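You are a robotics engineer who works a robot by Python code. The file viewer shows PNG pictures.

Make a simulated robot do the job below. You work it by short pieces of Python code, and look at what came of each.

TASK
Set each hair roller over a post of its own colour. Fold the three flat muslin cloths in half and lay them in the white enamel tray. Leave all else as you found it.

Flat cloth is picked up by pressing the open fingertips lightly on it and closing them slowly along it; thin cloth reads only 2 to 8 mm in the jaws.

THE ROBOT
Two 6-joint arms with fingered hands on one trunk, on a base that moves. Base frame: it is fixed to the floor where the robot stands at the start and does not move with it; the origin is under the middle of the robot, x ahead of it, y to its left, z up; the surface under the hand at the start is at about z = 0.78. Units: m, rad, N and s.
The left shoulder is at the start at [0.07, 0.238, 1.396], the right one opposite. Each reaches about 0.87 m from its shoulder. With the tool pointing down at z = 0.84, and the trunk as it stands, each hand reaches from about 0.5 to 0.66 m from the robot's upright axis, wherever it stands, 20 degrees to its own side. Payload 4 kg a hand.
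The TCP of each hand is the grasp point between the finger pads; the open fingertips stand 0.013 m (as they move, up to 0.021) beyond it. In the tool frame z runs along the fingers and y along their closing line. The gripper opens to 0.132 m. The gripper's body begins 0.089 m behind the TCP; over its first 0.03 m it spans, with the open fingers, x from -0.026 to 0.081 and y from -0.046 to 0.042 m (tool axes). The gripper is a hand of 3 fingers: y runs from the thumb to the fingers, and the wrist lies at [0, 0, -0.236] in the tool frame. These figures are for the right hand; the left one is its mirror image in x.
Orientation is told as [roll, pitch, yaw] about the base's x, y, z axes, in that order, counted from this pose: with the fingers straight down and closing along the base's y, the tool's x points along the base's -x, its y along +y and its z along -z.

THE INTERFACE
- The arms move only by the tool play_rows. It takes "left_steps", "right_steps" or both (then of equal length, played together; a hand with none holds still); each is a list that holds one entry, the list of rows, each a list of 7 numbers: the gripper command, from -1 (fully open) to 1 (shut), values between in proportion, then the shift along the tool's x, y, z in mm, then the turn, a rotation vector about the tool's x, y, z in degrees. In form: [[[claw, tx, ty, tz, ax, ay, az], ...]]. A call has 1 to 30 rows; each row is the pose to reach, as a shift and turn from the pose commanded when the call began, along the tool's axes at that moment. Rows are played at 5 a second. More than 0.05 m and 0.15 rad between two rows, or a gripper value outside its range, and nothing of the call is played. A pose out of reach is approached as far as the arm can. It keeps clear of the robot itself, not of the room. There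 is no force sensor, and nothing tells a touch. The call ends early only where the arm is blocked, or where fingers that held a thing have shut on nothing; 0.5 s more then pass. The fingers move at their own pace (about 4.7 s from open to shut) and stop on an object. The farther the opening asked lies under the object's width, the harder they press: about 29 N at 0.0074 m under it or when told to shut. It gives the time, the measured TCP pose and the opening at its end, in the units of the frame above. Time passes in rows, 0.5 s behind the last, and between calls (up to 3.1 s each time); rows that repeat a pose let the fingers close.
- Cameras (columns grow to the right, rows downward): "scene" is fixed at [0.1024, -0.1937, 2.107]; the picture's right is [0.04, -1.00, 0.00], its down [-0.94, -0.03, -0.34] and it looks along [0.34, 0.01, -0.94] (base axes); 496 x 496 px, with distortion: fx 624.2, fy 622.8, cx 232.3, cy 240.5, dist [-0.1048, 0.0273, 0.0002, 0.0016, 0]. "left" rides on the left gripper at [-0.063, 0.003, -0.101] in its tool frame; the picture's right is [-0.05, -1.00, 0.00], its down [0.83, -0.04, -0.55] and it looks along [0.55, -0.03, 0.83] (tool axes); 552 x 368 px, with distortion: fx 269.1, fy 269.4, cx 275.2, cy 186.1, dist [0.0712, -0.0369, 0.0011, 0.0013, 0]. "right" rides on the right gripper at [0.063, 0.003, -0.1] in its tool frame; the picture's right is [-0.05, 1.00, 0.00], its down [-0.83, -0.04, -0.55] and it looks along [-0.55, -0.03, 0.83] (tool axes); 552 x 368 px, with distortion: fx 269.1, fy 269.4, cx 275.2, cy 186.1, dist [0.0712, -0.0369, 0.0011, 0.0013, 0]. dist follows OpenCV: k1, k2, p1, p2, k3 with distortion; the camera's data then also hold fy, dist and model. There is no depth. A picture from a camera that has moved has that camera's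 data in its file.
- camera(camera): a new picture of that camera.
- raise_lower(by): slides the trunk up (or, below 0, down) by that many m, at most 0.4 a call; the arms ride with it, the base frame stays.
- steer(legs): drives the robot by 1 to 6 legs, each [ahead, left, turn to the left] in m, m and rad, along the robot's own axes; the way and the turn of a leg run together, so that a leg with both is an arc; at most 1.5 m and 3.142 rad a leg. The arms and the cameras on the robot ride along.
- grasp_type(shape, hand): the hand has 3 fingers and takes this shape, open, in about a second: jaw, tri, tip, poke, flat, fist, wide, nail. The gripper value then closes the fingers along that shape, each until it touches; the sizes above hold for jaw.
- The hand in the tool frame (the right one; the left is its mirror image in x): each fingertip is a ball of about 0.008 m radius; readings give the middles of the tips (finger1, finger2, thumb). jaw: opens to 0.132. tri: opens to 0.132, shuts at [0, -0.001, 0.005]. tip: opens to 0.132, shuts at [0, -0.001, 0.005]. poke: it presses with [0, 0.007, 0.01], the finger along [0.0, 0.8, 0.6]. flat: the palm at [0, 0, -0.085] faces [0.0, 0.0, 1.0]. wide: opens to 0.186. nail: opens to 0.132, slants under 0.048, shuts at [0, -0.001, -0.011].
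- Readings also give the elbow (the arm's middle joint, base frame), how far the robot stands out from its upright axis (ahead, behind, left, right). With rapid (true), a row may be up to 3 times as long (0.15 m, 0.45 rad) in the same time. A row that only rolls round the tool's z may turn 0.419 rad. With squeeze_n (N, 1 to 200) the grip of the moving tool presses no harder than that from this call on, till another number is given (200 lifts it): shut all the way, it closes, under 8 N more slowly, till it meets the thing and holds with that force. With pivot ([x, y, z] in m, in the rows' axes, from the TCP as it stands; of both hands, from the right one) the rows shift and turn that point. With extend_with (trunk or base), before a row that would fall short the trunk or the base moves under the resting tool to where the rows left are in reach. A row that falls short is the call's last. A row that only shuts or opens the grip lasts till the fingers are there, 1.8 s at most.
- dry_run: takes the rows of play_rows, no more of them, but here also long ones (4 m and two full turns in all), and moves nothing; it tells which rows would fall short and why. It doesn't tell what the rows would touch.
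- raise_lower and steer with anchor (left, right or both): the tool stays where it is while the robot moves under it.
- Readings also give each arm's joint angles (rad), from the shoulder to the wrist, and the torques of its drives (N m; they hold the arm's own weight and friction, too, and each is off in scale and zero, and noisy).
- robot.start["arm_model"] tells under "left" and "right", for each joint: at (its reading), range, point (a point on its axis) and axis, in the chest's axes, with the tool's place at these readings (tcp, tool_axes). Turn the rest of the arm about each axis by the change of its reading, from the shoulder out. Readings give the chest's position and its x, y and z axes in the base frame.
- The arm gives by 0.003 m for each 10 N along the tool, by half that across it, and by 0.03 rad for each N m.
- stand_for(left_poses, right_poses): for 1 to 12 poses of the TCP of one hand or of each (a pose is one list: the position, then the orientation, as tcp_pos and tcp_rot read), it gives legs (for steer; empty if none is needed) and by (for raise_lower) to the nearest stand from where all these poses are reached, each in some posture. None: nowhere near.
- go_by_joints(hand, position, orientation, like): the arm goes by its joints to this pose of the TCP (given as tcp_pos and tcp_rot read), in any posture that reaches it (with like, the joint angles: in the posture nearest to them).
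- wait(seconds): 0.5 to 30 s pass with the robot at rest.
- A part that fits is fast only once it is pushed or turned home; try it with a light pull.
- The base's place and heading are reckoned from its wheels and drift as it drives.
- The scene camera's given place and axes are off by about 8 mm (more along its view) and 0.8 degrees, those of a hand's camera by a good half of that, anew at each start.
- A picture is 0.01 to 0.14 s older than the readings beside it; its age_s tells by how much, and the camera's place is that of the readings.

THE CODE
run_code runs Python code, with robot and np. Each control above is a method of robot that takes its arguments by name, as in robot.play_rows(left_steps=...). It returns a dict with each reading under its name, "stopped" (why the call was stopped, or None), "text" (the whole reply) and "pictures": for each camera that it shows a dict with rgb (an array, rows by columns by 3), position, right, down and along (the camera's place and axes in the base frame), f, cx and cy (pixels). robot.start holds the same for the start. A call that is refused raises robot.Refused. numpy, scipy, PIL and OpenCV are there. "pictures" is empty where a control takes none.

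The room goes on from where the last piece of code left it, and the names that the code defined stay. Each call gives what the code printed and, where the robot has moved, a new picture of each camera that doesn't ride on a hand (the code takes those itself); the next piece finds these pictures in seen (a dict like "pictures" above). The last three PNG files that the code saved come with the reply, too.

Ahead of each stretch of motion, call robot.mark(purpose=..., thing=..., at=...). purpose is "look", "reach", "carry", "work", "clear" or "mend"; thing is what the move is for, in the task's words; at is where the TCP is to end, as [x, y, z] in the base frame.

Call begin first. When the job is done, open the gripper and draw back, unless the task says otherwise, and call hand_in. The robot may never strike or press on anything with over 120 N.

Request:
begin()

```text
The code runs in /workdir/runs/start0.
t: 0.0
left_tcp_pos: [0.5923, 0.1598, 0.9958]
left_tcp_rot: [0.0, 0.002, 0.0]
left_finger_gap: 0.1319
left_shape: jaw
left_fingertips: [[-0.0118, 0.0732, 0.0045], [0.012, 0.0749, 0.0048], [0.0, -0.0754, 0.0042]]
left_joint angles: [0.639, -0.175, 0.0, 1.257, -0.148, -1.897, 1.628]
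left_joint torques: [15.32, -2.66, -0.47, 5.45, 0.17, 0.07, 0.09]
left_elbow: [0.282, 0.182, 1.16]
right_tcp_pos: [0.4016, -0.2001, 0.9396]
right_tcp_rot: [0.0, 0.0, 0.0]
right_finger_gap: 0.1319
right_shape: jaw
right_fingertips: [[0.0119, 0.0736, 0.005], [-0.0114, 0.0745, 0.0051], [-0.0006, -0.0747, 0.0042]]
right_joint angles: [-0.007, -0.171, 0.0, 1.99, -0.187, -1.974, -1.646]
right_joint torques: [6.27, -2.96, -0.86, 6.19, -0.11, -0.1, -0.03]
right_elbow: [0.098, -0.183, 1.08]
trunk travel left (down, up): [-0.842, 0.098]
robot x, y, heading: [-0.0038, -0.0009, -0.0]
stands out: [0.68, 0.24, 0.3, 0.3]
chest position: [0.0035, -0.0001, 1.3957]
chest axes: [[1.0, 0.0, -0.0025], [0.0, 1.0, 0.0001], [0.0025, -0.0001, 1.0]]
at 0 s; pictures: scene
```

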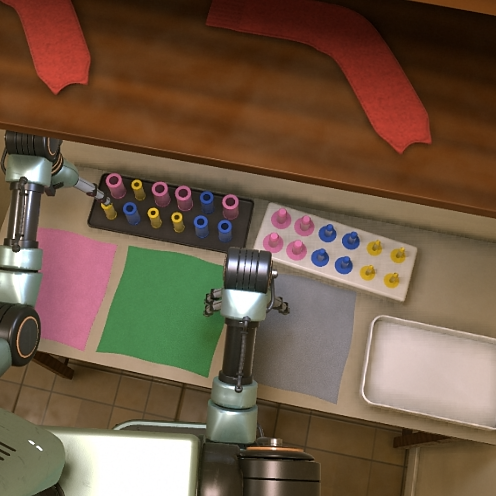

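```python
from PIL import Image
import json
print(robot.start.keys())
print(robot.start['arm_model'])
pics={}
for c in ['scene','left','right']:
    r=robot.camera(camera=c)
    p=r['pictures'][c]; pics[c]=p
    print({k:v for k,v in p.items() if k!='rgb'})
    im=Image.fromarray(p['rgb'])
    im.resize((im.width*(3 if c=='scene' else 2),im.height*(3 if c=='scene' else 2)),Image.LANCZOS).save(c+'.png')
print(r['text'])
```

```text
dict_keys(['stopped', 'text', 't', 'left_tcp_pos', 'left_tcp_rot', 'left_finger_gap', 'left_shape', 'left_fingertips', 'left_joint angles', 'left_joint torques', 'left_elbow', 'right_tcp_pos', 'right_tcp_rot', 'right_finger_gap', 'right_shape', 'right_fingertips', 'right_joint angles', 'right_joint torques', 'right_elbow', 'trunk travel left (down, up)', 'robot x, y, heading', 'stands out', 'chest position', 'chest axes', 'pictures', 'arm_model'])
{'left': {'at': [0.63844, -0.17523, 0.0, 1.25611, -0.1487, -1.89717, 1.62857], 'range': [[-1.15192, 2.96706], [-0.40143, 2.56563], [0.0, 0.0], [0.03491, 2.51327], [-2.86234, 2.86234], [-2.00713, 2.00713], [-3.00197, 3.00197]], 'point': [[0.0665, 0.168, 0.0006], [0.0665, 0.2378, 0.0006], [0.1232, 0.221, -0.0753], [0.2792, 0.1819, -0.2345], [0.3839, 0.1715, -0.2298], [0.5865, 0.1599, -0.1602], [0.5867, 0.1599, -0.2152]], 'axis': [[0.0, -1.0, 0.0001], [0.8016, 0.0, 0.5979], [0.0, 0.0, 0.0], [-0.1042, -0.9847, 0.1398], [-0.9444, 0.0539, -0.3243], [-0.0569, -0.9984, -0.0003], [-0.0039, -0.0001, 1.0]], 'slides': [False, False, False, False, False, False, False], 'tcp': [0.5874, 0.1599, -0.3966], 'tool_axes': [[-1.0, -0.0008, -0.0039], [-0.0008, 1.0, 0.0001], [0.0039, 0.0001, -1.0]]}, 'right': {'at': [-0.00681, -0.17174, 0.0, 1.98898, -0.18675, -1.97379, -1.64619], 'range': [[-1.15192, 2.96706], [-0.40143,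 2.56563], [0.0, 0.0], [0.03491, 2.51327], [-2.86234, 2.86234], [-2.00713, 2.00713], [-3.00197, 3.00197]], 'point': [[0.0665, -0.1678, 0.0006], [0.0665, -0.2376, 0.0006], [0.0661, -0.2211, -0.0941], [0.0951, -0.1828, -0.3153], [0.1996, -0.1851, -0.3023], [0.396, -0.2, -0.2174], [0.3962, -0.2, -0.2724]], 'axis': [[0.0, -1.0, 0.0001], [-1.0, 0.0, 0.0043], [0.0, 0.0, 0.0], [-0.0007, -0.9853, -0.1709], [0.9156, -0.0694, 0.3961], [-0.0754, -0.9972, -0.0004], [0.0043, 0.0001, -1.0]], 'slides': [False, False, False, False, False, False, False], 'tcp': [0.397, -0.2, -0.4537], 'tool_axes': [[-1.0, 0.0001, -0.0043], [0.0001, 1.0, 0.0001], [0.0043, 0.0001, -1.0]]}}
{'position': array([ 0.1024, -0.1937,  2.107 ]), 'right': array([ 0.0352, -0.9994,  0.    ]), 'down': array([-0.9388, -0.0331, -0.343 ]), 'along': array([ 0.3428,  0.0121, -0.9393]), 'f': 624.2, 'cx': 232.3, 'cy': 240.5, 'fy': 622.8, 'dist': array([-0.1048,  0.0273,  0.0002,  0.0016,  0.    ]), 'model': 'radial', 'age_s': 0.054}
{'position': array([0.6542, 0.1625, 1.0954]), 'right': array([ 5.310e-02, -9.986e-01,  8.000e-04]), 'down': array([-0.8303, -0.0437,  0.5557]), 'along': array([-0.5548, -0.0302, -0.8314]), 'f': 269.1, 'cx': 275.2, 'cy': 186.1, 'fy': 269.4, 'dist': array([ 0.0712, -0.0369,  0.0011,  0.0013,  0.    ]), 'model': 'radial', 'age_s': 0.029}
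{'position': array([ 0.3393, -0.1972,  1.0402]), 'right': array([ 5.170e-02,  9.986e-01, -7.000e-04]), 'down': array([ 0.8308, -0.0425,  0.555 ]), 'along': array([ 0.5543, -0.0292, -0.8318]), 'f': 269.1, 'cx': 275.2, 'cy': 186.1, 'fy': 269.4, 'dist': array([ 0.0712, -0.0369,  0.0011,  0.0013,  0.    ]), 'model': 'radial', 'age_s': 0.037}
taken
at 0 s; pictures: scene.png, left.png, right.png
```

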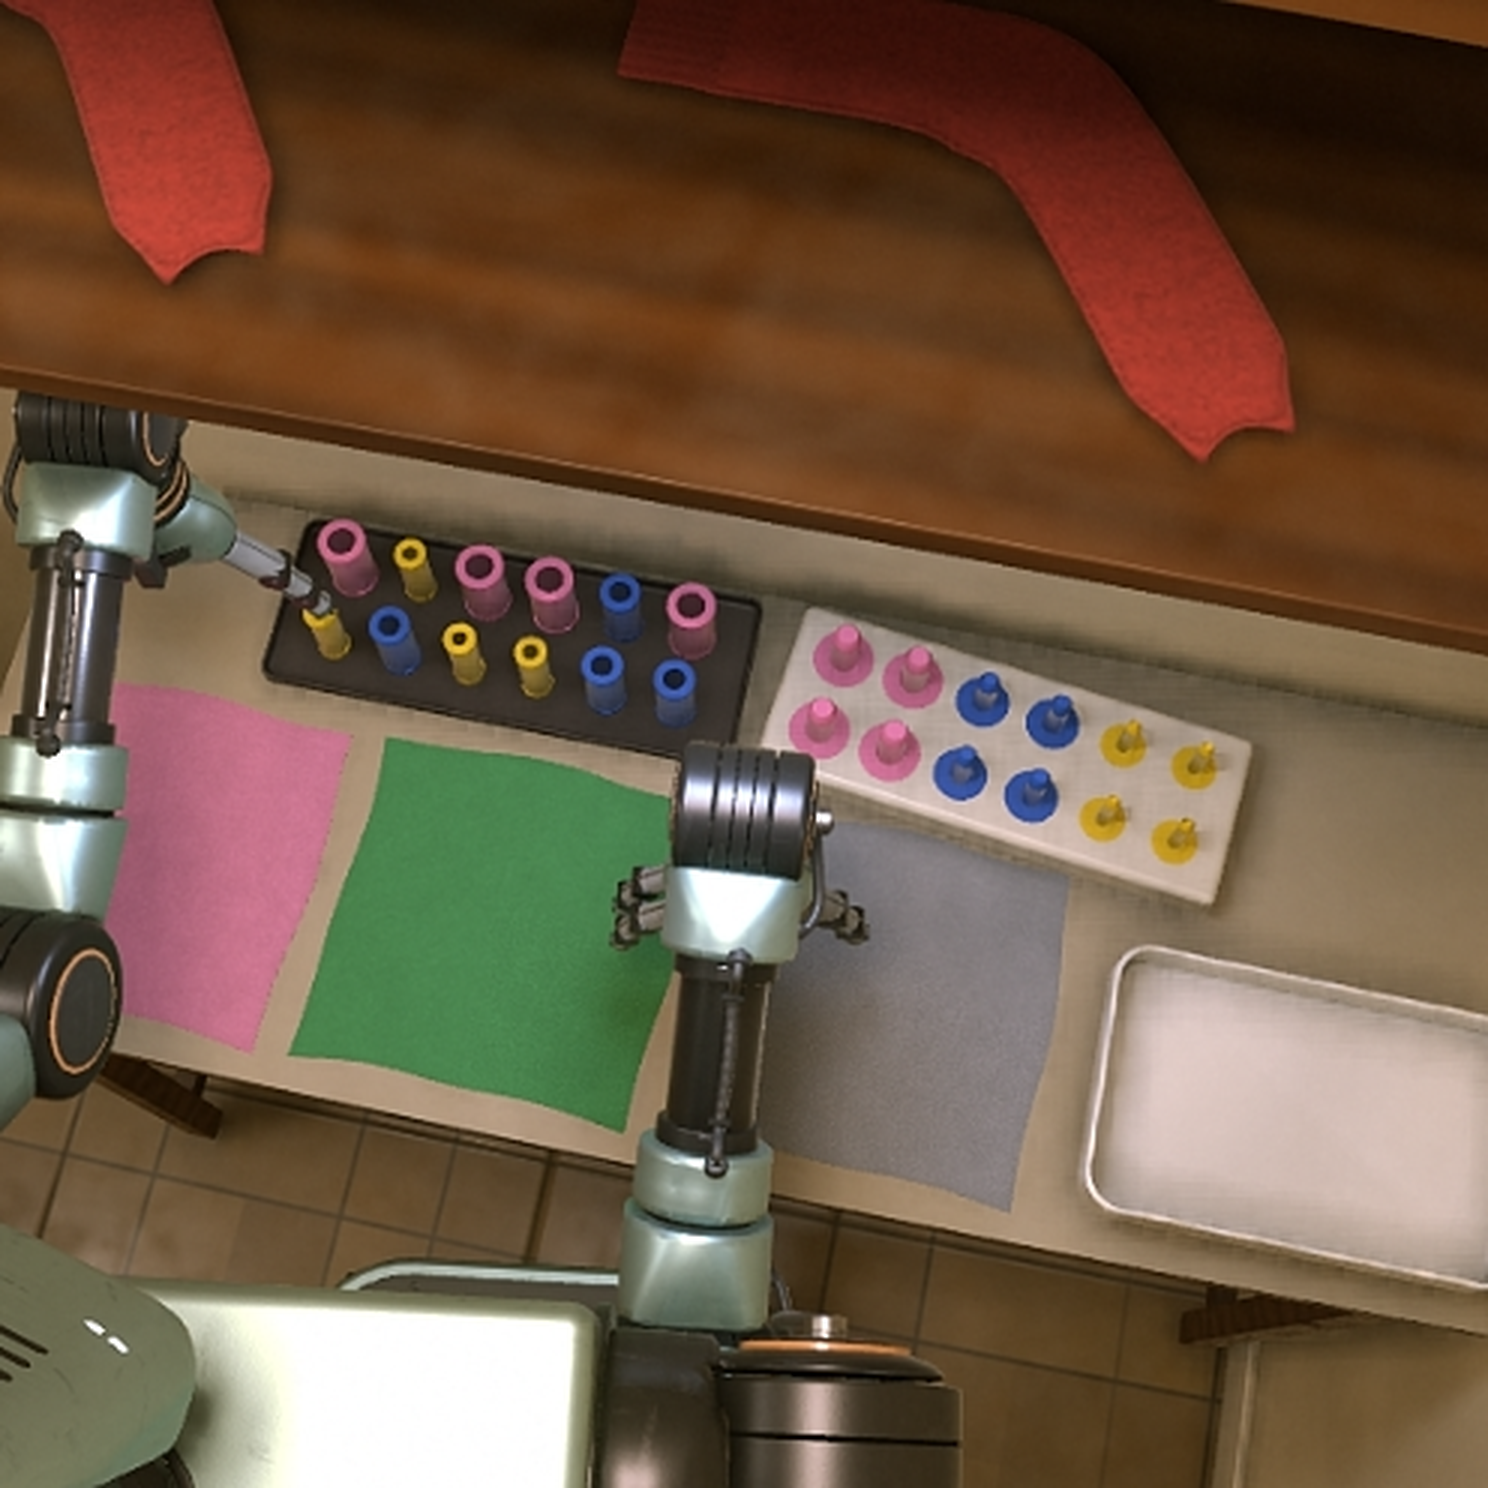

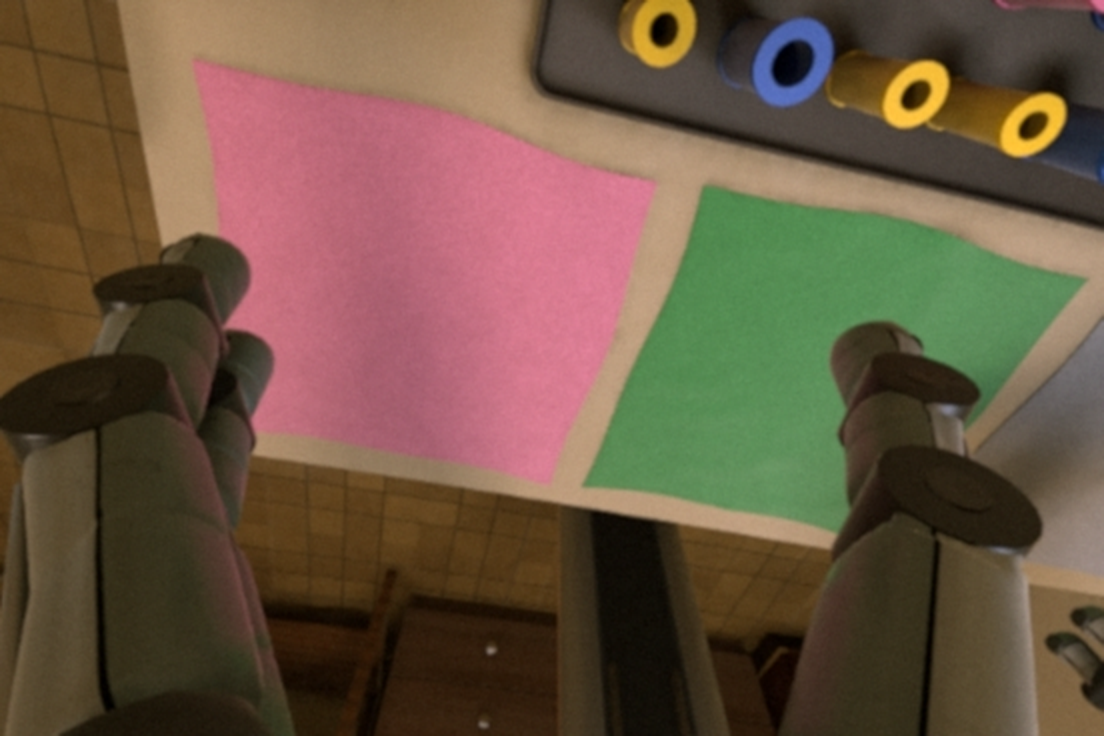

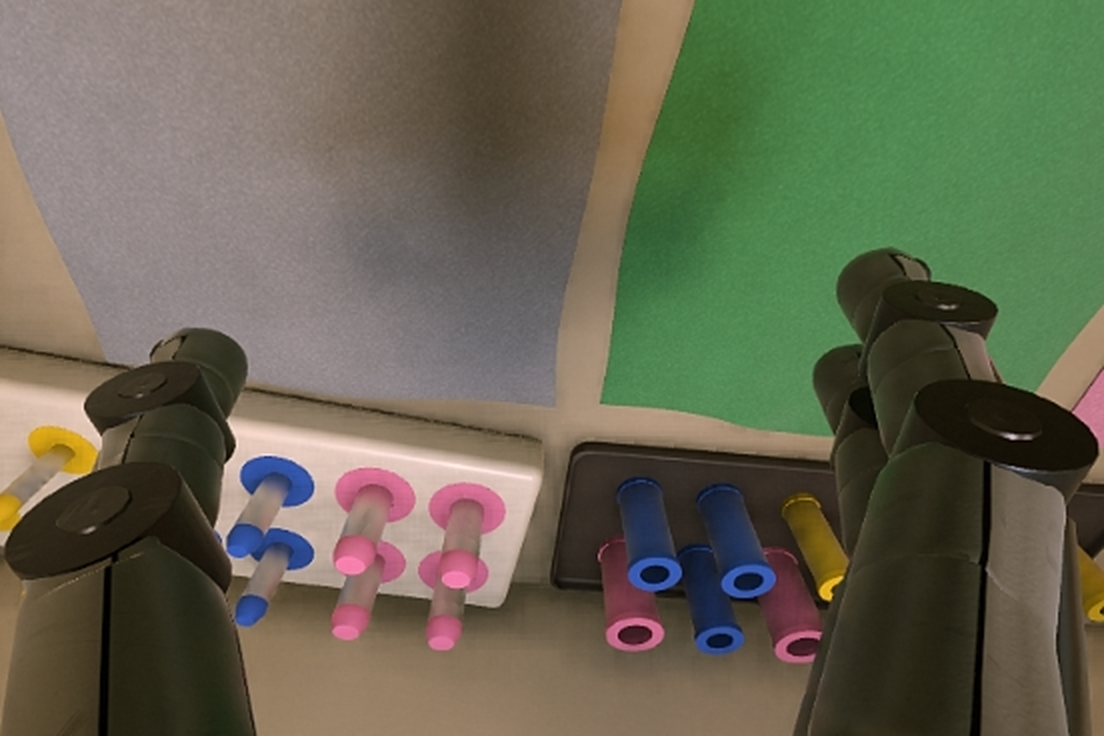

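```python
import cv2
from scipy.spatial.transform import Rotation as Rot
from scipy.optimize import least_squares
np.set_printoptions(precision=4,suppress=True,linewidth=160)
def Kof(p): return np.array([[p['f'],0,p['cx']],[0,p.get('fy',p['f']),p['cy']],[0,0,1.]])
def Rof(p):
    M=np.array([p['right'],p['down'],p['along']],float).T
    U,_,Vt=np.linalg.svd(M); return U@Vt
def ray(p,u,v):
    n=cv2.undistortPointsIter(np.array([[[u,v]]],float),Kof(p),np.array(p['dist'],float),None,None,(3,50,1e-10))[0,0]
    d=Rof(p)@np.array([n[0],n[1],1.]); return d/np.linalg.norm(d)
def proj(p,P):
    P=np.atleast_2d(np.array(P,float))
    Q=(P-p['position'])@Rof(p)
    uv,_=cv2.projectPoints(Q,np.zeros(3),np.zeros(3),Kof(p),np.array(p['dist'],float))
    return uv[:,0,:]
def onz(p,u,v,z):
    d=ray(p,u,v); o=np.array(p['position']); return o+d*(z-o[2])/d[2]
def tri(obs):
    A=np.zeros((3,3));b=np.zeros(3)
    for p,u,v in obs:
        d=ray(p,u,v);M=np.eye(3)-np.outer(d,d);A+=M;b+=M@p['position']
    X=np.linalg.solve(A,b)
    return X,[np.round(proj(p,X)[0]-[u,v],1) for p,u,v in obs]
def crop(p,box,s,name,grid=10,pts=None):
    from PIL import ImageDraw
    im=Image.fromarray(p['rgb']).crop(box)
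    im=im.resize((int(im.width*s),int(im.height*s)),Image.BICUBIC)
    d=ImageDraw.Draw(im)
    if grid:
        for x in range((box[0]//grid+1)*grid,box[2],grid):
            X=(x-box[0]+.5)*s; d.line([X,0,X,6],fill='white'); d.text((X-8,7),str(x),fill='white')
        for y in range((box[1]//grid+1)*grid,box[3],grid):
            Y=(y-box[1]+.5)*s; d.line([0,Y,6,Y],fill='white'); d.text((8,Y-5),str(y),fill='white')
    if pts is not None:
        for u,v in pts:
            X=(u-box[0]+.5)*s;Y=(v-box[1]+.5)*s
            d.line([X-4,Y,X+4,Y],fill='red');d.line([X,Y-4,X,Y+4],fill='red')
    im.save(name)
P0=dict(pics)
crop(P0['scene'],(80,160,260,260),8,'a.png')
crop(P0['scene'],(245,190,425,310),8,'b.png')
crop(P0['right'],(100,190,440,340),4,'c.png',20)
```

```text
at 0 s; pictures: a.png, b.png, c.png
```

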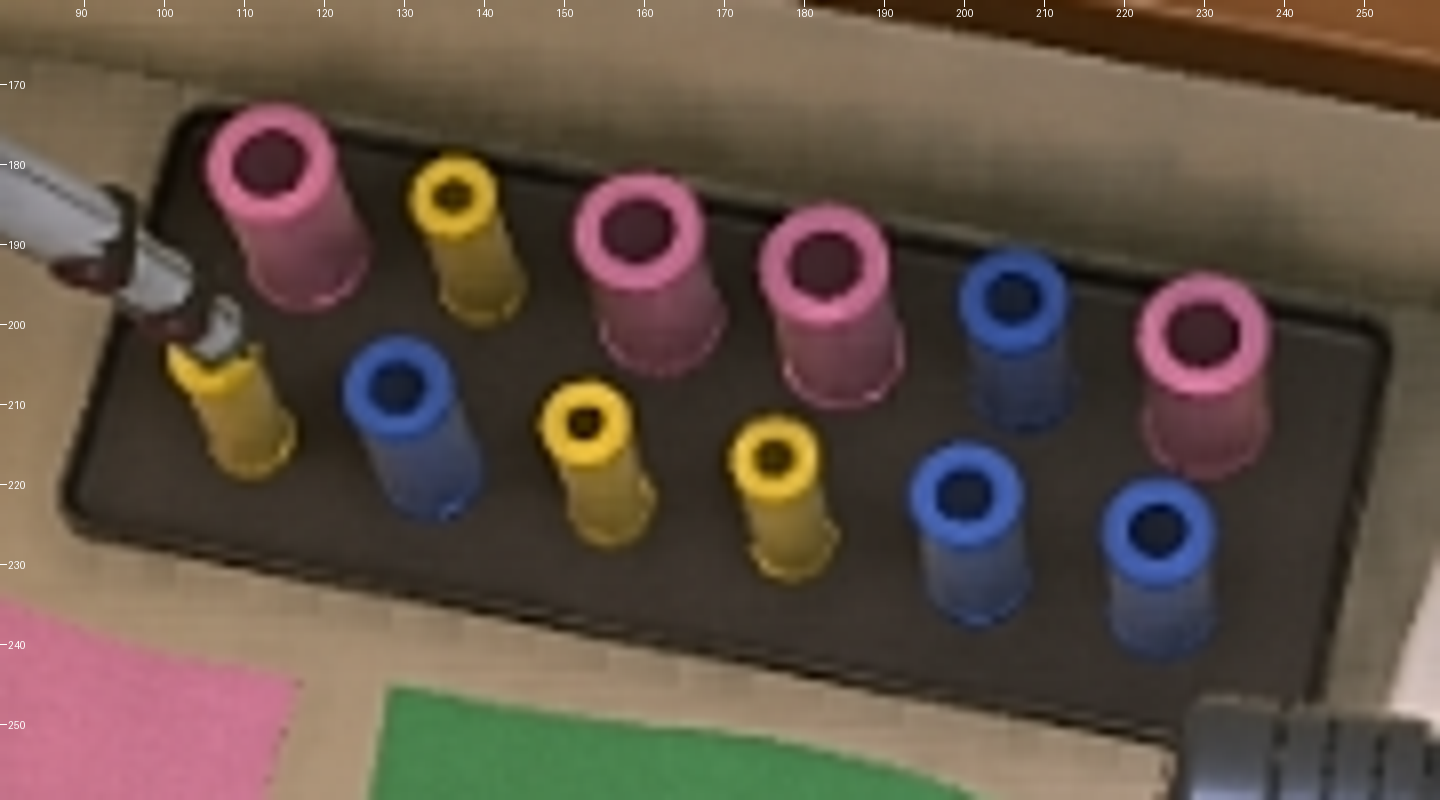

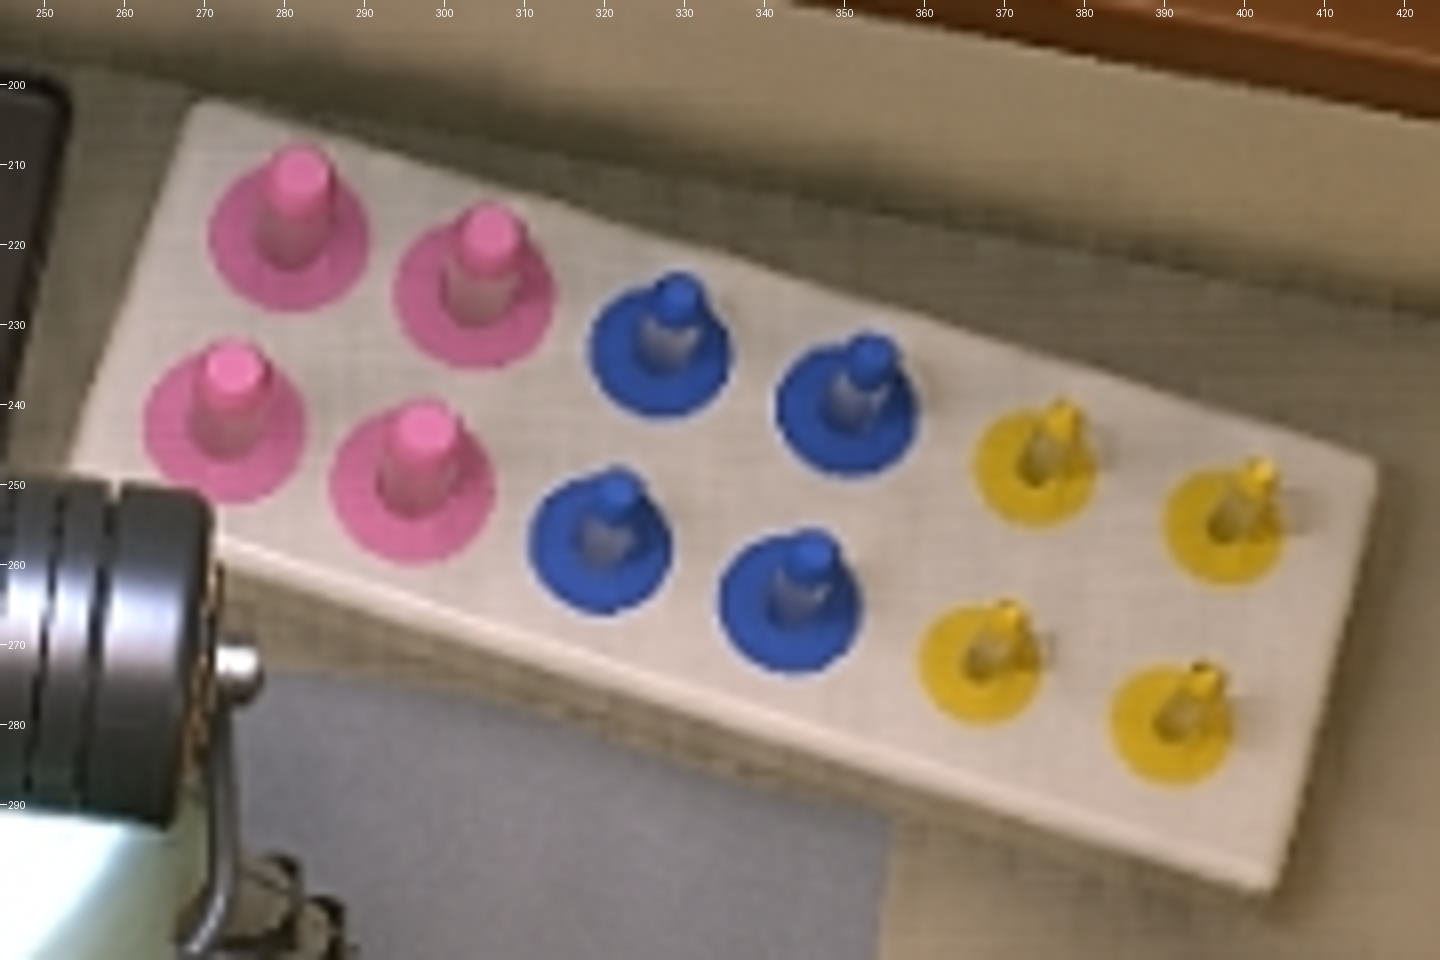

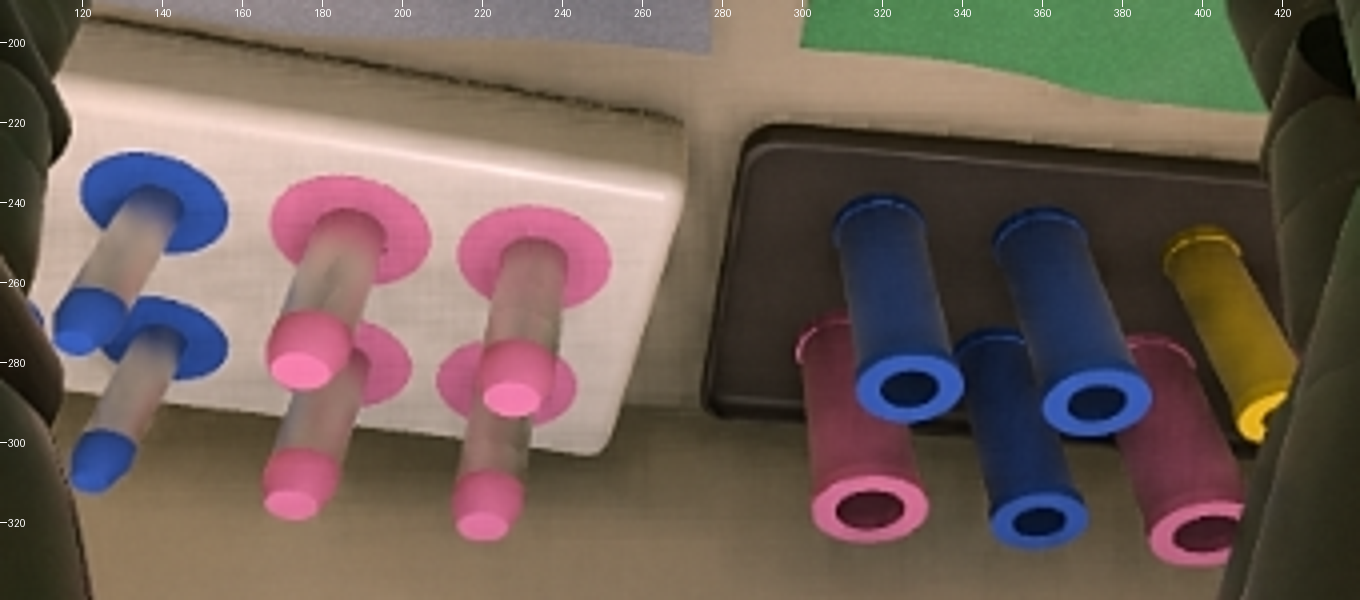

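```python
S,L,R=P0['scene'],P0['left'],P0['right']
def cv(box,s,X,Y): return (box[0]+X/s-.5,box[1]+Y/s-.5)
sa=lambda X,Y:(S,)+cv((80,160),8,X,Y)
sb=lambda X,Y:(S,)+cv((245,190),8,X,Y)
s3=lambda X,Y:(S,)+cv((0,0),3,X,Y)
rc=lambda X,Y:(R,)+cv((100,190),4,X,Y)
l2=lambda X,Y:(L,)+cv((0,0),2,X,Y)
r2=lambda X,Y:(R,)+cv((0,0),2,X,Y)
O={'F5':[sa(1158,530),rc(909,387)],'F4':[sa(965,494),rc(1096,402)],'B5':[sa(1203,334),rc(869,509)],'B4':[sa(1013,299),rc(1038,520)],'B3':[sa(826,264),rc(1207,534)],
'F1':[sa(399,388),l2(793,62)],'F2':[sa(585,423),l2(916,94)],'F3':[sa(774,458),l2(1033,124)],
'pf0':[sb(234,370),rc(511,398)],'pf1':[sb(427,430),rc(300,370)],'pf2':[sb(619,489),rc(76,340)],
'pb0':[sb(302,175),rc(483,526)],'pb1':[sb(492,234),rc(294,504)],'pb2':[sb(680,295),rc(92,481)],
'df0':[sb(224,424),rc(534,257)],'df1':[sb(412,482),rc(351,229)],'df2':[sb(601,542),rc(154,202)],
'pinkFR':[s3(352,736),l2(656,183)],'pinkNR':[s3(252,1052),l2(551,484)],'greenFL':[s3(386,738),l2(705,185)],'greenNL':[s3(289,1055),l2(584,486)],
'greenFR':[l2(1088,279),rc(800,47)],
}
for k,o in O.items():
    print(k,*tri(o))
```

```text
F5 [ 0.5907 -0.1574  0.8588] [array([-0.8,  0.1]), array([-1.7,  0.3])]
F4 [ 0.5998 -0.1061  0.8578] [array([-0.3,  0.1]), array([-0.6,  0.2])]
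B5 [ 0.6495 -0.1667  0.8567] [array([-1.1,  0.1]), array([-2. ,  0.3])]
B4 [ 0.6585 -0.1153  0.8557] [array([-0.6,  0.2]), array([-1.2,  0.3])]
B3 [ 0.6675 -0.0638  0.8553] [array([-0.4,  0.2]), array([-0.7,  0.3])]
F1 [0.6397 0.0567 0.823 ] [array([-0.3,  0.3]), array([ 1.1, -1. ])]
F2 [0.6296 0.0024 0.8274] [array([-0.1,  0.1]), array([ 0.3, -0.2])]
F3 [ 0.6202 -0.0515  0.8303] [array([ 0.1, -0.1]), array([-0.4,  0.3])]
pf0 [ 0.5676 -0.2606  0.8736] [array([-2. , -0.7]), array([-4.5, -0.8])]
pf1 [ 0.5552 -0.3113  0.8709] [array([-2.3, -1.4]), array([-5.6, -2.2])]
pf2 [ 0.5431 -0.3626  0.8675] [array([-2.1, -2.1]), array([-5.9, -3.4])]
pb0 [ 0.6253 -0.2777  0.8713] [array([-2.2, -0.7]), array([-4.5, -0.8])]
pb1 [ 0.6122 -0.3282  0.8697] [array([-2.5, -1.4]), array([-5.6, -1.8])]
pb2 [ 0.5983 -0.3788  0.8683] [array([-2.4, -2. ]), array([-6. , -2.7])]
df0 [ 0.5691 -0.2611  0.8274] [array([-1.8, -0.6]), array([-3.6, -0.8])]
df1 [ 0.5571 -0.3122  0.8235] [array([-2. , -1.3]), array([-4.4, -1.9])]
df2 [ 0.544  -0.3642  0.8211] [array([-1.9, -2. ]), array([-4.8, -3.1])]
pinkFR [0.5725 0.0919 0.7587] [array([-1.2,  0.7]), array([ 2.5, -1.5])]
pinkNR [0.3255 0.141  0.7682] [array([-2. ,  0.3]), array([ 2.4, -0.7])]
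greenFL [0.5722 0.0639 0.7598] [array([-0.6,  0.5]), array([ 1.4, -0.9])]
greenNL [0.3244 0.1134 0.7681] [array([-1.8,  0.4]), array([ 2.2, -0.7])]
greenFR [ 0.5323 -0.176   0.7804] [array([ 4. , -1.1]), array([ 1.9, -2.4])]
at 0 s; pictures: none, as the robot has not moved
```

```python
PICS={'S0':dict(S,cam='scene',stand=0),'L0':dict(L,cam='left',stand=0),'R0':dict(R,cam='right',stand=0)}
OBS=[]
def add(pid,name,u,v,sig=0.4): OBS.append((pid,name,u,v,sig))
idof={id(S):'S0',id(L):'L0',id(R):'R0'}
O.update({'B0':[sa(270,162)],'B1':[sa(454,196)],'B2':[sa(638,230)],'F0':[l2(665,31)],
 'pb3':[sb(873,355)],'pb4':[sb(1066,410)],'pb5':[sb(1262,470)],'pf3':[sb(814,550)],'pf4':[sb(1010,610)],'pf5':[sb(1207,672)],
 'db0':[sb(289,234)],'db1':[sb(474,292)],'db2':[sb(660,350)],'db3':[sb(846,408)],'db4':[sb(1035,466)],'db5':[sb(1224,526)],
 'df3':[sb(790,602)],'df4':[sb(980,663)],'df5':[sb(1173,724)],
 'pinkFL':[l2(194,59)],'greenNR':[s3(626,1133)],'greyFR':[sb(893,818)],'greyNR':[s3(1011,1212)],'greyFL':[rc(712,55)]})
for k,o in O.items():
    for p,u,v in o: add(idof[id(p)],k,u,v,0.4 if k[0] in 'FBpd' and not k.startswith('pink') else 0.7)
def group(n):
    if n[:4] in('pink','gree','grey'): return 'table'
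    if n[0] in 'FB' and len(n)==2: return 'top'
    if n[0]=='p' and len(n)==3: return 'tip'
    if n[0]=='d' and len(n)==3: return 'disc'
    return None
CAL={'scene':np.zeros(6),'left':np.zeros(6),'right':np.zeros(6)}
STAND={0:np.zeros(3)}
ZG={'table':0.78,'top':0.855,'tip':0.87,'disc':0.82}
PT={}
def corr(p,cal=None,stand=None):
    cal=CAL if cal is None else cal; stand=STAND if stand is None else stand
    e=cal[p['cam']];M=Rof(p)
    pos=np.array(p['position'])+M@e[:3]; M=M@Rot.from_rotvec(e[3:]).as_matrix()
    if p['cam']!='scene' and p.get('stand') in stand:
        s=stand[p['stand']];Z=Rot.from_rotvec([0,0,s[2]]).as_matrix()
        pos=Z@pos+[s[0],s[1],0];M=Z@M
    q=dict(p);q.update(position=pos,right=M[:,0],down=M[:,1],along=M[:,2]);return q
def fproj(q,P):
    Q=(np.atleast_2d(P)-q['position'])@np.array([q['right'],q['down'],q['along']]).T
    x=Q[:,0]/Q[:,2];y=Q[:,1]/Q[:,2];k1,k2,p1,p2,k3=q['dist'];r=x*x+y*y;f=1+k1*r+k2*r*r
    return np.c_[q['f']*(x*f+2*p1*x*y+p2*(r+2*x*x))+q['cx'],q['fy']*(y*f+p1*(r+2*y*y)+2*p2*x*y)+q['cy']]
def BA(ref=0,verbose=True,extra=None):
    global CAL,STAND,ZG,PT
    names=sorted({o[1] for o in OBS});ix={n:i for i,n in enumerate(names)}
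    for n in names:
        if n not in PT:
            oo=[(corr(PICS[o[0]]),o[2],o[3]) for o in OBS if o[1]==n]
            PT[n]=onz(*oo[0],ZG[group(n)]) if group(n) else tri(oo)[0]
    st=[s for s in sorted({p['stand'] for p in PICS.values()}) if s!=ref]
    gs=list(ZG);cams=list(CAL)
    x0=np.r_[np.concatenate([CAL[c] for c in cams]),[ZG[g] for g in gs],np.concatenate([STAND.get(s,np.zeros(3)) for s in st]+[[]]),np.concatenate([PT[n] for n in names])]
    by={}
    for o in OBS: by.setdefault(o[0],[]).append(o)
    byA={k:(np.array([ix[o[1]] for o in v]),np.array([o[2:4] for o in v]),np.array([o[4] for o in v])) for k,v in by.items()}
    def un(x):
        cal={c:x[6*i:6*i+6] for i,c in enumerate(cams)};k=18
        zg={g:x[k+i] for i,g in enumerate(gs)};k+=len(gs)
        sd={s:x[k+3*i:k+3*i+3] for i,s in enumerate(st)};sd[ref]=np.zeros(3);k+=3*len(st)
        return cal,zg,sd,x[k:].reshape(-1,3)
    def f(x,det=False):
        cal,zg,sd,X=un(x);r=[];D={}
        for k,(ii,uv,sg) in byA.items():
            e=fproj(corr(PICS[k],cal,sd),X[ii])-uv;D[k]=e;r.append((e/sg[:,None]).ravel())
        if det: return D
        r.append(cal['scene']/np.r_[.006,.006,.010,[.009]*3])
        for c in('left','right'): r.append(cal[c]/np.r_[.003,.003,.004,[.005]*3])
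        for s in st: r.append(sd[s]/[.01,.01,.02])
        r.append([(X[ix[n],2]-zg[group(n)])/.0004 for n in names if group(n)])
        r.append([(X[ix['p'+n[1:]],j]-X[ix[n],j])/.0003 for n in names if group(n)=='disc' and 'p'+n[1:] in ix for j in(0,1)])
        if extra: r.append(extra(cal,zg,sd,{n:X[ix[n]] for n in names}))
        return np.concatenate(r)
    s=least_squares(f,x0,loss='soft_l1',f_scale=2,x_scale=.001)
    CAL,ZG,STAND,X=un(s.x);PT.update({n:X[ix[n]] for n in names})
    C=np.linalg.inv(s.jac.T@s.jac);sg=un(np.sqrt(np.diag(C)))
    if verbose:
        print('cost',s.cost);print(CAL,'\nsig',sg[0]);print({k:(round(v,4),round(sg[1][k],4)) for k,v in ZG.items()},STAND)
        for k,e in f(s.x,True).items():
            print(k,'rms',np.sqrt((e**2).mean()).round(2),[(by[k][i][1],e[i].round(1)) for i in range(len(e)) if np.abs(e[i]).max()>1.2])
    return {n:sg[3][ix[n]] for n in names}
sg=BA()
for n in sg: print(n,PT[n],sg[n])
```

```text
cost 17.692396592818977
{'scene': array([ 0.0035, -0.0056, -0.0003,  0.0025, -0.0094, -0.0006]), 'left': array([ 0.0018,  0.0001, -0.0028, -0.0022, -0.0011, -0.0035]), 'right': array([ 0.0026, -0.0032,  0.0004, -0.0004,  0.003 ,  0.0038])} 
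sig {'scene': array([0.0053, 0.0055, 0.0079, 0.0042, 0.004 , 0.0042]), 'left': array([0.0027, 0.0026, 0.003 , 0.0047, 0.0037, 0.0043]), 'right': array([0.0027, 0.0029, 0.0027, 0.0041, 0.004 , 0.0038])}
{'table': (np.float64(0.78), np.float64(0.004)), 'top': (np.float64(0.8441), np.float64(0.0035)), 'tip': (np.float64(0.8611), np.float64(0.0035)), 'disc': (np.float64(0.8148), np.float64(0.0038))} {0: array([0., 0., 0.])}
S0 rms 0.21 []
R0 rms 0.18 []
L0 rms 0.15 []
B0 [0.7093 0.1064 0.8441] [0.0033 0.0029 0.0035]
B1 [0.7003 0.0531 0.8441] [0.0033 0.0028 0.0035]
B2 [0.6914 0.0003 0.8441] [0.0032 0.0027 0.0035]
B3 [ 0.6827 -0.0528  0.8441] [0.0031 0.0027 0.0035]
B4 [ 0.6737 -0.1061  0.844 ] [0.0031 0.0027 0.0035]
B5 [ 0.6652 -0.1592  0.8441] [0.0031 0.0028 0.0035]
F0 [0.6493 0.1165 0.8441] [0.0029 0.0026 0.0035]
F1 [0.6413 0.0635 0.844 ] [0.0029 0.0025 0.0035]
F2 [0.6322 0.0102 0.8441] [0.0028 0.0025 0.0035]
F3 [ 0.6235 -0.0431  0.8441] [0.0028 0.0026 0.0035]
F4 [ 0.615  -0.0961  0.844 ] [0.0029 0.0026 0.0035]
F5 [ 0.6062 -0.1494  0.844 ] [0.0029 0.0027 0.0035]
db0 [ 0.6384 -0.2736  0.8149] [0.0032 0.0031 0.0039]
db1 [ 0.6232 -0.3247  0.8148] [0.0032 0.0033 0.0038]
db2 [ 0.6076 -0.376   0.8149] [0.0032 0.0036 0.0038]
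db3 [ 0.5917 -0.4278  0.8149] [0.0034 0.0039 0.0038]
db4 [ 0.5772 -0.4794  0.8149] [0.0034 0.0042 0.0038]
db5 [ 0.5617 -0.5312  0.8148] [0.0035 0.0046 0.0038]
df0 [ 0.5805 -0.2568  0.8147] [0.003  0.003  0.0038]
df1 [ 0.5654 -0.3081  0.8146] [0.003  0.0032 0.0038]
df2 [ 0.5503 -0.3596  0.8149] [0.003  0.0035 0.0038]
df3 [ 0.5352 -0.4108  0.8149] [0.0032 0.0038 0.0038]
df4 [ 0.5199 -0.4622  0.8148] [0.0033 0.0041 0.0038]
df5 [ 0.5045 -0.514   0.8148] [0.0034 0.0045 0.0038]
greenFL [0.5764 0.0695 0.7799] [0.0028 0.0026 0.004 ]
greenFR [ 0.5319 -0.1749  0.7801] [0.0029 0.0028 0.004 ]
greenNL [0.332  0.1169 0.7799] [0.0032 0.0029 0.004 ]
greenNR [ 0.2865 -0.1275  0.78  ] [0.0033 0.0031 0.004 ]
greyFL [ 0.5341 -0.2012  0.78  ] [0.0031 0.0029 0.004 ]
greyFR [ 0.4852 -0.4443  0.78  ] [0.0036 0.0043 0.004 ]
greyNR [ 0.2412 -0.3976  0.78  ] [0.0037 0.0042 0.004 ]
pb0 [ 0.6384 -0.2736  0.8611] [0.0032 0.0031 0.0035]
pb1 [ 0.6231 -0.3247  0.8611] [0.0032 0.0033 0.0035]
pb2 [ 0.6076 -0.3759  0.8611] [0.0032 0.0036 0.0036]
pb3 [ 0.5916 -0.4277  0.861 ] [0.0034 0.0039 0.0036]
pb4 [ 0.5771 -0.4793  0.8611] [0.0034 0.0042 0.0036]
pb5 [ 0.5617 -0.5311  0.8611] [0.0035 0.0045 0.0036]
pf0 [ 0.5806 -0.2568  0.8613] [0.003  0.003  0.0035]
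pf1 [ 0.5654 -0.3081  0.8613] [0.003  0.0032 0.0035]
pf2 [ 0.5504 -0.3594  0.861 ] [0.003  0.0035 0.0035]
pf3 [ 0.5352 -0.4107  0.8611] [0.0032 0.0038 0.0036]
pf4 [ 0.5199 -0.4622  0.8611] [0.0033 0.0041 0.0036]
pf5 [ 0.5045 -0.5139  0.8611] [0.0034 0.0044 0.0036]
pinkFL [0.6219 0.3391 0.78  ] [0.0032 0.0042 0.004 ]
pinkFR [0.5764 0.0971 0.7799] [0.0029 0.0027 0.004 ]
pinkNR [0.3328 0.1441 0.7799] [0.0032 0.003  0.004 ]
at 0 s; pictures: none, as the robot has not moved
```

```python
Sc=corr(PICS['S0']);Rc=corr(PICS['R0']);Lc=corr(PICS['L0'])
def width(p,a,b,z): return np.linalg.norm(onz(p,*a,z)-onz(p,*b,z))*1000
c4=lambda X,Y:cv((100,190),4,X,Y)
zt=ZG['top']
print('pink OD',width(Rc,c4(811,509),c4(928,509),zt),'ID',width(Rc,c4(835,509),c4(904,509),zt))
print('blue OD',width(Rc,c4(855,387),c4(963,387),zt),'ID',width(Rc,c4(880,387),c4(939,387),zt))
c2=lambda X,Y:cv((0,0),2,X,Y)
print('yellow OD',width(Lc,c2(633,31),c2(697,31),zt),'ID',width(Lc,c2(650,31),c2(680,31),zt))
print('pink post',width(Rc,c4(481,370),c4(558,370),0.853),'tip',width(Rc,c4(484,398),c4(538,398),0.861))
print('blue post',width(Rc,c4(73,455),c4(135,455),0.853),'tip',width(Rc,c4(75,481),c4(110,481),0.861))
for n,(X,Y) in dict(trayFL=(1125,945),trayNL=(1080,1205),trayFR=(1487,1013),trayNR=(1487,1287)).items(): print(n,onz(Sc,*cv((0,0),3,X,Y),0.80))
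for n,(X,Y) in dict(edge1=(110,1055),edge2=(1487,1333),wall1=(240,497),wall2=(1487,725)).items(): print(n,onz(Sc,*cv((0,0),3,X,Y),0.78))
for z in(1.3,1.4,1.5,1.6): print('shelf',z,onz(Sc,*cv((0,0),3,0,388),z),onz(Sc,*cv((0,0),3,1487,650),z),onz(Sc,*cv((0,0),3,700,0),z))
AM=robot.start['arm_model']
def fk(h,q,full=False):
    m=AM[h];Rm=np.eye(3);t=np.zeros(3);pts=[];axs=[]
    for i in range(7):
        p=np.array(m['point'][i]);a=np.array(m['axis'][i],float)
        pts.append(Rm@p+t);axs.append(Rm@a)
        if i==2: continue
        a/=np.linalg.norm(a);Ri=cv2.Rodrigues(a*(q[i]-m['at'][i]))[0]
        t=t+Rm@(p-Ri@p);Rm=Rm@Ri
    P=Rm@np.array(m['tcp'])+t;T=Rm@np.array(m['tool_axes']).T
    return (P,T,np.array(pts),np.array(axs)) if full else (P,T)
T0=np.diag([-1.,1,-1])
def Rrpy(r): return Rot.from_euler('xyz',r).as_matrix()@T0
def rpyR(M): return Rot.from_matrix(M@T0).as_euler('xyz')
def Rz(a): return Rot.from_rotvec([0,0,a]).as_matrix()
ACT=[0,1,3,4,5,6]
def ik(h,P,T,base=(0,0,0),cz=1.3957,q0=None):
    Z=Rz(base[2]);Pc=Z.T@(np.array(P)-[base[0],base[1],cz])-[0.0073,0,0];Tc=Z.T@T
    q=np.array(AM[h]['at'] if q0 is None else q0,float)
    for it in range(60):
        p,t,pts,ax=fk(h,q,True)
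        e=np.r_[Pc-p,0.3*cv2.Rodrigues(Tc@t.T)[0].ravel()]
        if np.linalg.norm(e)<3e-4: break
        J=np.array([np.r_[np.cross(ax[i],p-pts[i]),0.3*ax[i]] for i in ACT]).T
        dq=np.linalg.solve(J.T@J+1e-4*np.eye(6),J.T@e);dq*=min(1,0.4/np.abs(dq).max())
        q[ACT]+=dq;q[3]=max(q[3],0.03)
    rg=np.array(AM[h]['range']);mg=np.minimum(q-rg[:,0],rg[:,1]-q)[ACT]
    return q,np.linalg.norm(e),mg
print(ik('right',robot.start['right_tcp_pos'],Rrpy([0,0,0])))
```

```text
pink OD 36.49670190336728 ID 21.52624942751825
blue OD 30.504269249207812 ID 16.665465293451007
yellow OD 24.97244928493906 ID 11.706394428371292
pink post 20.495214488303546 tip 14.038353076219925
blue post 16.89053262725621 tip 9.31294494537388
trayFL [ 0.4299 -0.4789  0.8   ]
trayNL [ 0.2454 -0.442   0.8   ]
trayFR [ 0.3877 -0.7388  0.8   ]
trayNR [ 0.1964 -0.7216  0.8   ]
edge1 [0.3252 0.2483 0.78  ]
edge2 [ 0.1666 -0.7271  0.78  ]
wall1 [0.7761 0.2081 0.78  ]
wall2 [ 0.6161 -0.7699  0.78  ]
shelf 1.3 [0.573  0.1815 1.3   ] [ 0.4553 -0.55    1.3   ] [ 0.8271 -0.1626  1.3   ]
shelf 1.4 [0.5155 0.1347 1.4   ] [ 0.4124 -0.5064  1.4   ] [ 0.7382 -0.1668  1.4   ]
shelf 1.5 [0.458 0.088 1.5  ] [ 0.3694 -0.4627  1.5   ] [ 0.6493 -0.1711  1.5   ]
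shelf 1.6 [0.4005 0.0412 1.6   ] [ 0.3264 -0.4191  1.6   ] [ 0.5604 -0.1754  1.6   ]
(array([-0.0144, -0.1715,  0.    ,  1.9893, -0.1863, -1.9709, -1.6462]), np.float64(1.2127484946621828e-05), array([1.1376, 0.23  , 0.5239, 2.676 , 0.0362, 1.3558]))
at 0 s; pictures: none, as the robot has not moved
```

```python
def enh(p,g=0.6):
    q=dict(p);q['rgb']=(255*(p['rgb']/255.)**g).astype(np.uint8);return q
ys=np.linspace(0.45,-0.8,14)
wall=np.c_[0.7761+(ys-0.2081)*0.1636,ys,0*ys+0.78]
crop(enh(S,0.8),(0,100,496,330),3,'a.png',20,pts=proj(Sc,wall))
crop(enh(R),(0,150,552,368),2.7,'b.png',20,pts=proj(Rc,wall))
crop(enh(L),(0,0,552,368),2.5,'c.png',20,pts=proj(Lc,[np.array(robot.start['left_tcp_pos'])+T0@np.array(t) for t in robot.start['left_fingertips']]))
```

```text
at 0 s; pictures: a.png, b.png, c.png
```

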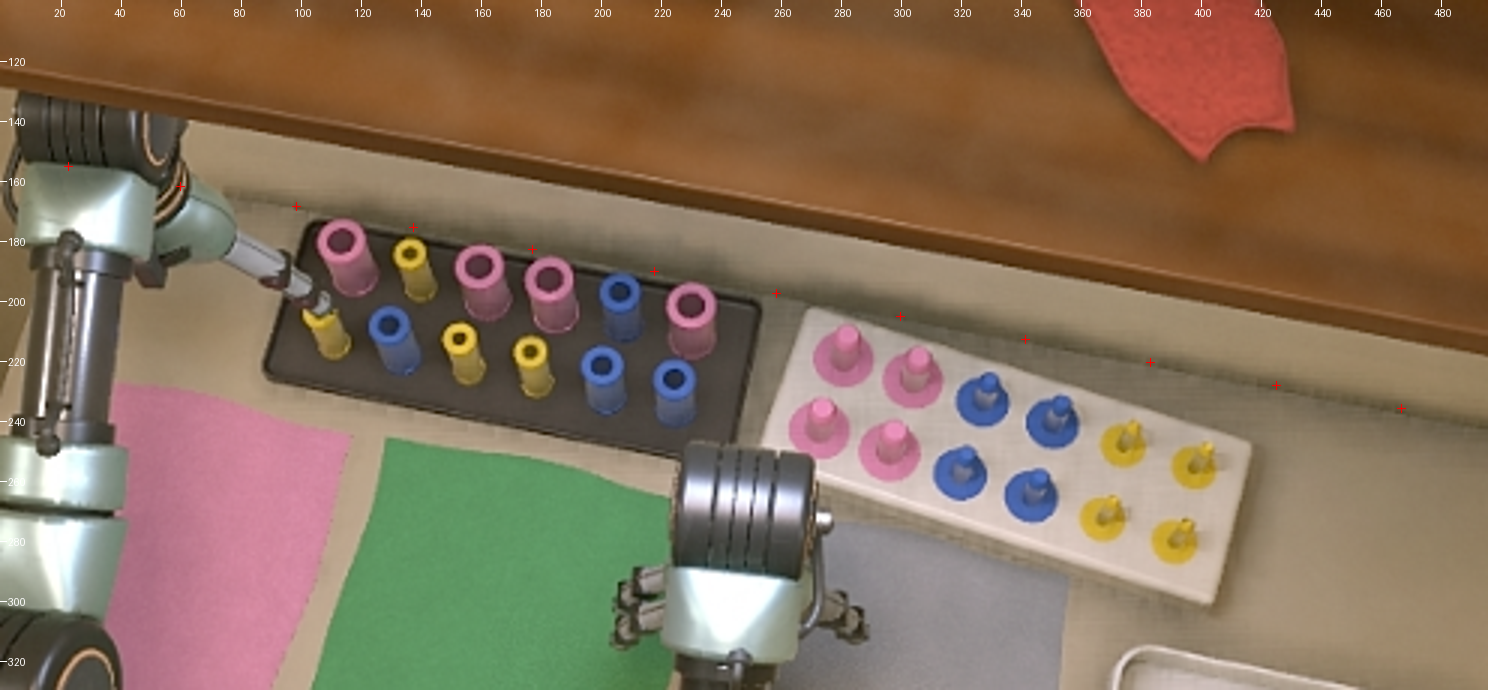

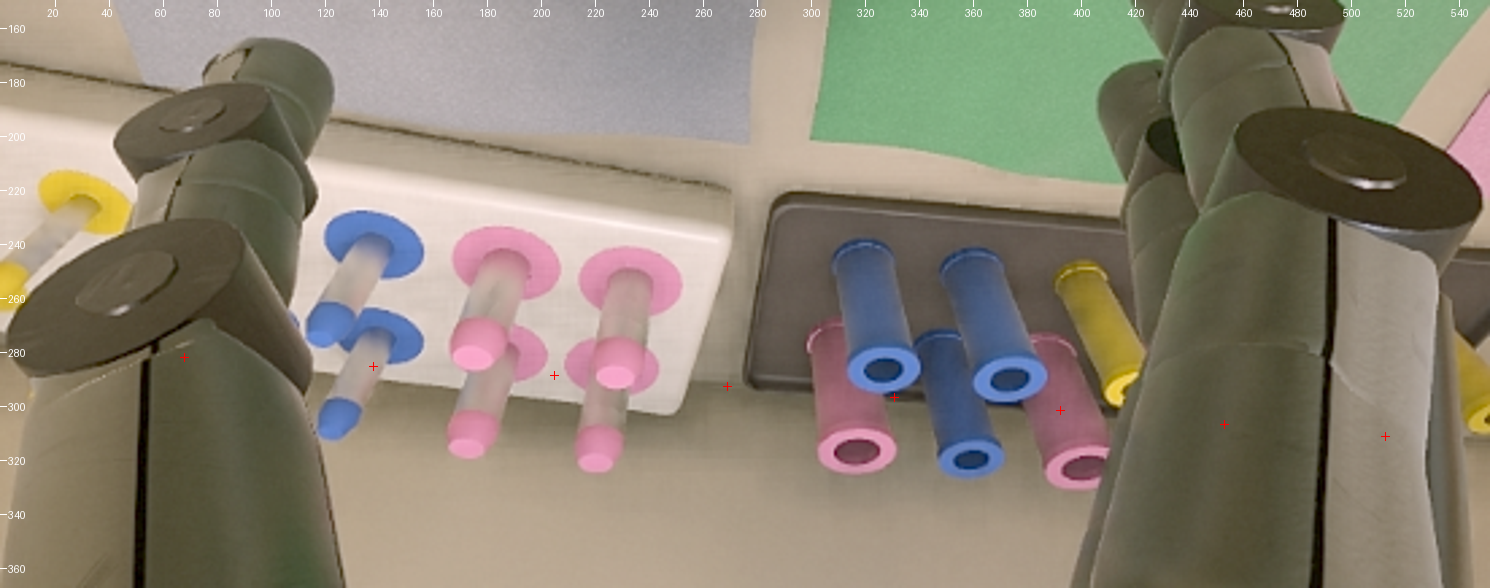

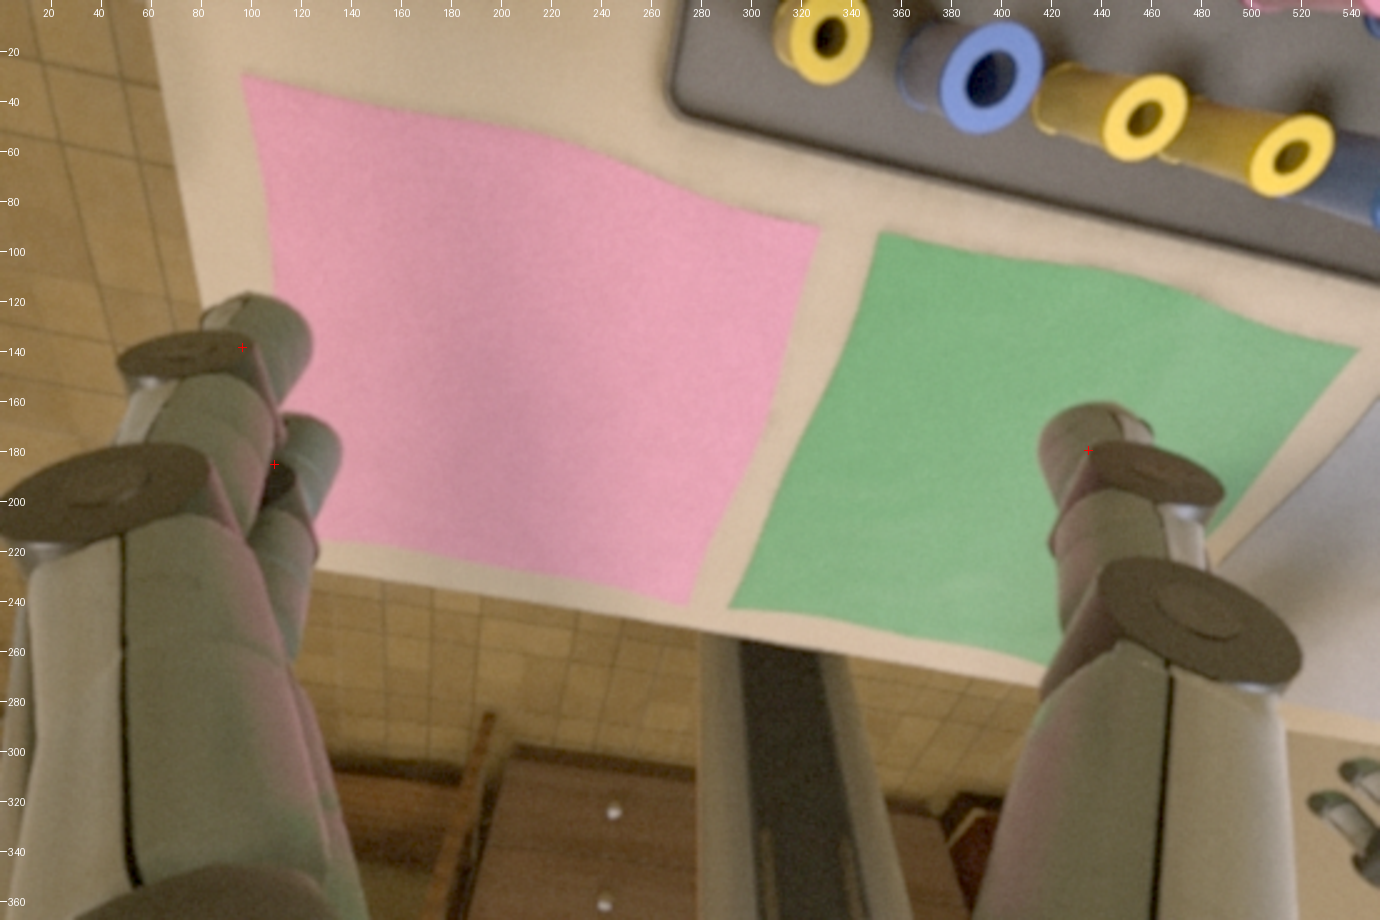

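```python
TY=np.arctan2(-(PT['B0']-PT['B5'])[0],(PT['B0']-PT['B5'])[1]);PY=np.arctan2(-(PT['pb0']-PT['pb5'])[0],(PT['pb0']-PT['pb5'])[1])
print(np.degrees([TY,PY]))
print('feet',onz(Sc,73,375,0.0),onz(Sc,395,445,0.0),'base rail',[onz(Sc,160,421,z) for z in(.2,.35)])
tests=[('B0',.838),('B0',.94),('F0',.838),('F0',.94),('pb5',.87),('pb5',.94),('pf5',.94),('pf0',.94),('F5',.94)]
res=[]
for th in np.radians([-10,0,10,20]):
  for bx in (0.05,0.08,0.11,0.14):
    for by in (-0.04,0.02,0.08,0.14):
      for cz in (1.3957,1.33,1.27):
        m=9;ext=0
        for n,z in tests:
            q,e,mg=ik('right',[*PT[n][:2],z],Rrpy([0,0,TY]),(bx,by,th),cz,q0=[0.5,0,0,1.2,0,-1.7,-1.6])
            if e>1e-3: m=-1;break
            m=min(m,mg[1],mg[4],(q[3]-0.3)/2)
            if m<0: break
        if m>0: res.append((m,np.degrees(th),bx,by,cz))
res.sort(reverse=True)
for r_ in res[:25]: print(np.round(r_,3))
```

```text
[ -9.4148 -16.5812]
feet [0.378  0.3713 0.    ] [ 0.1913 -0.7051  0.    ] base rail [array([0.2282, 0.0398, 0.2   ]), array([0.2188, 0.0212, 0.35  ])]
at 0 s; pictures: none, as the robot has not moved
```

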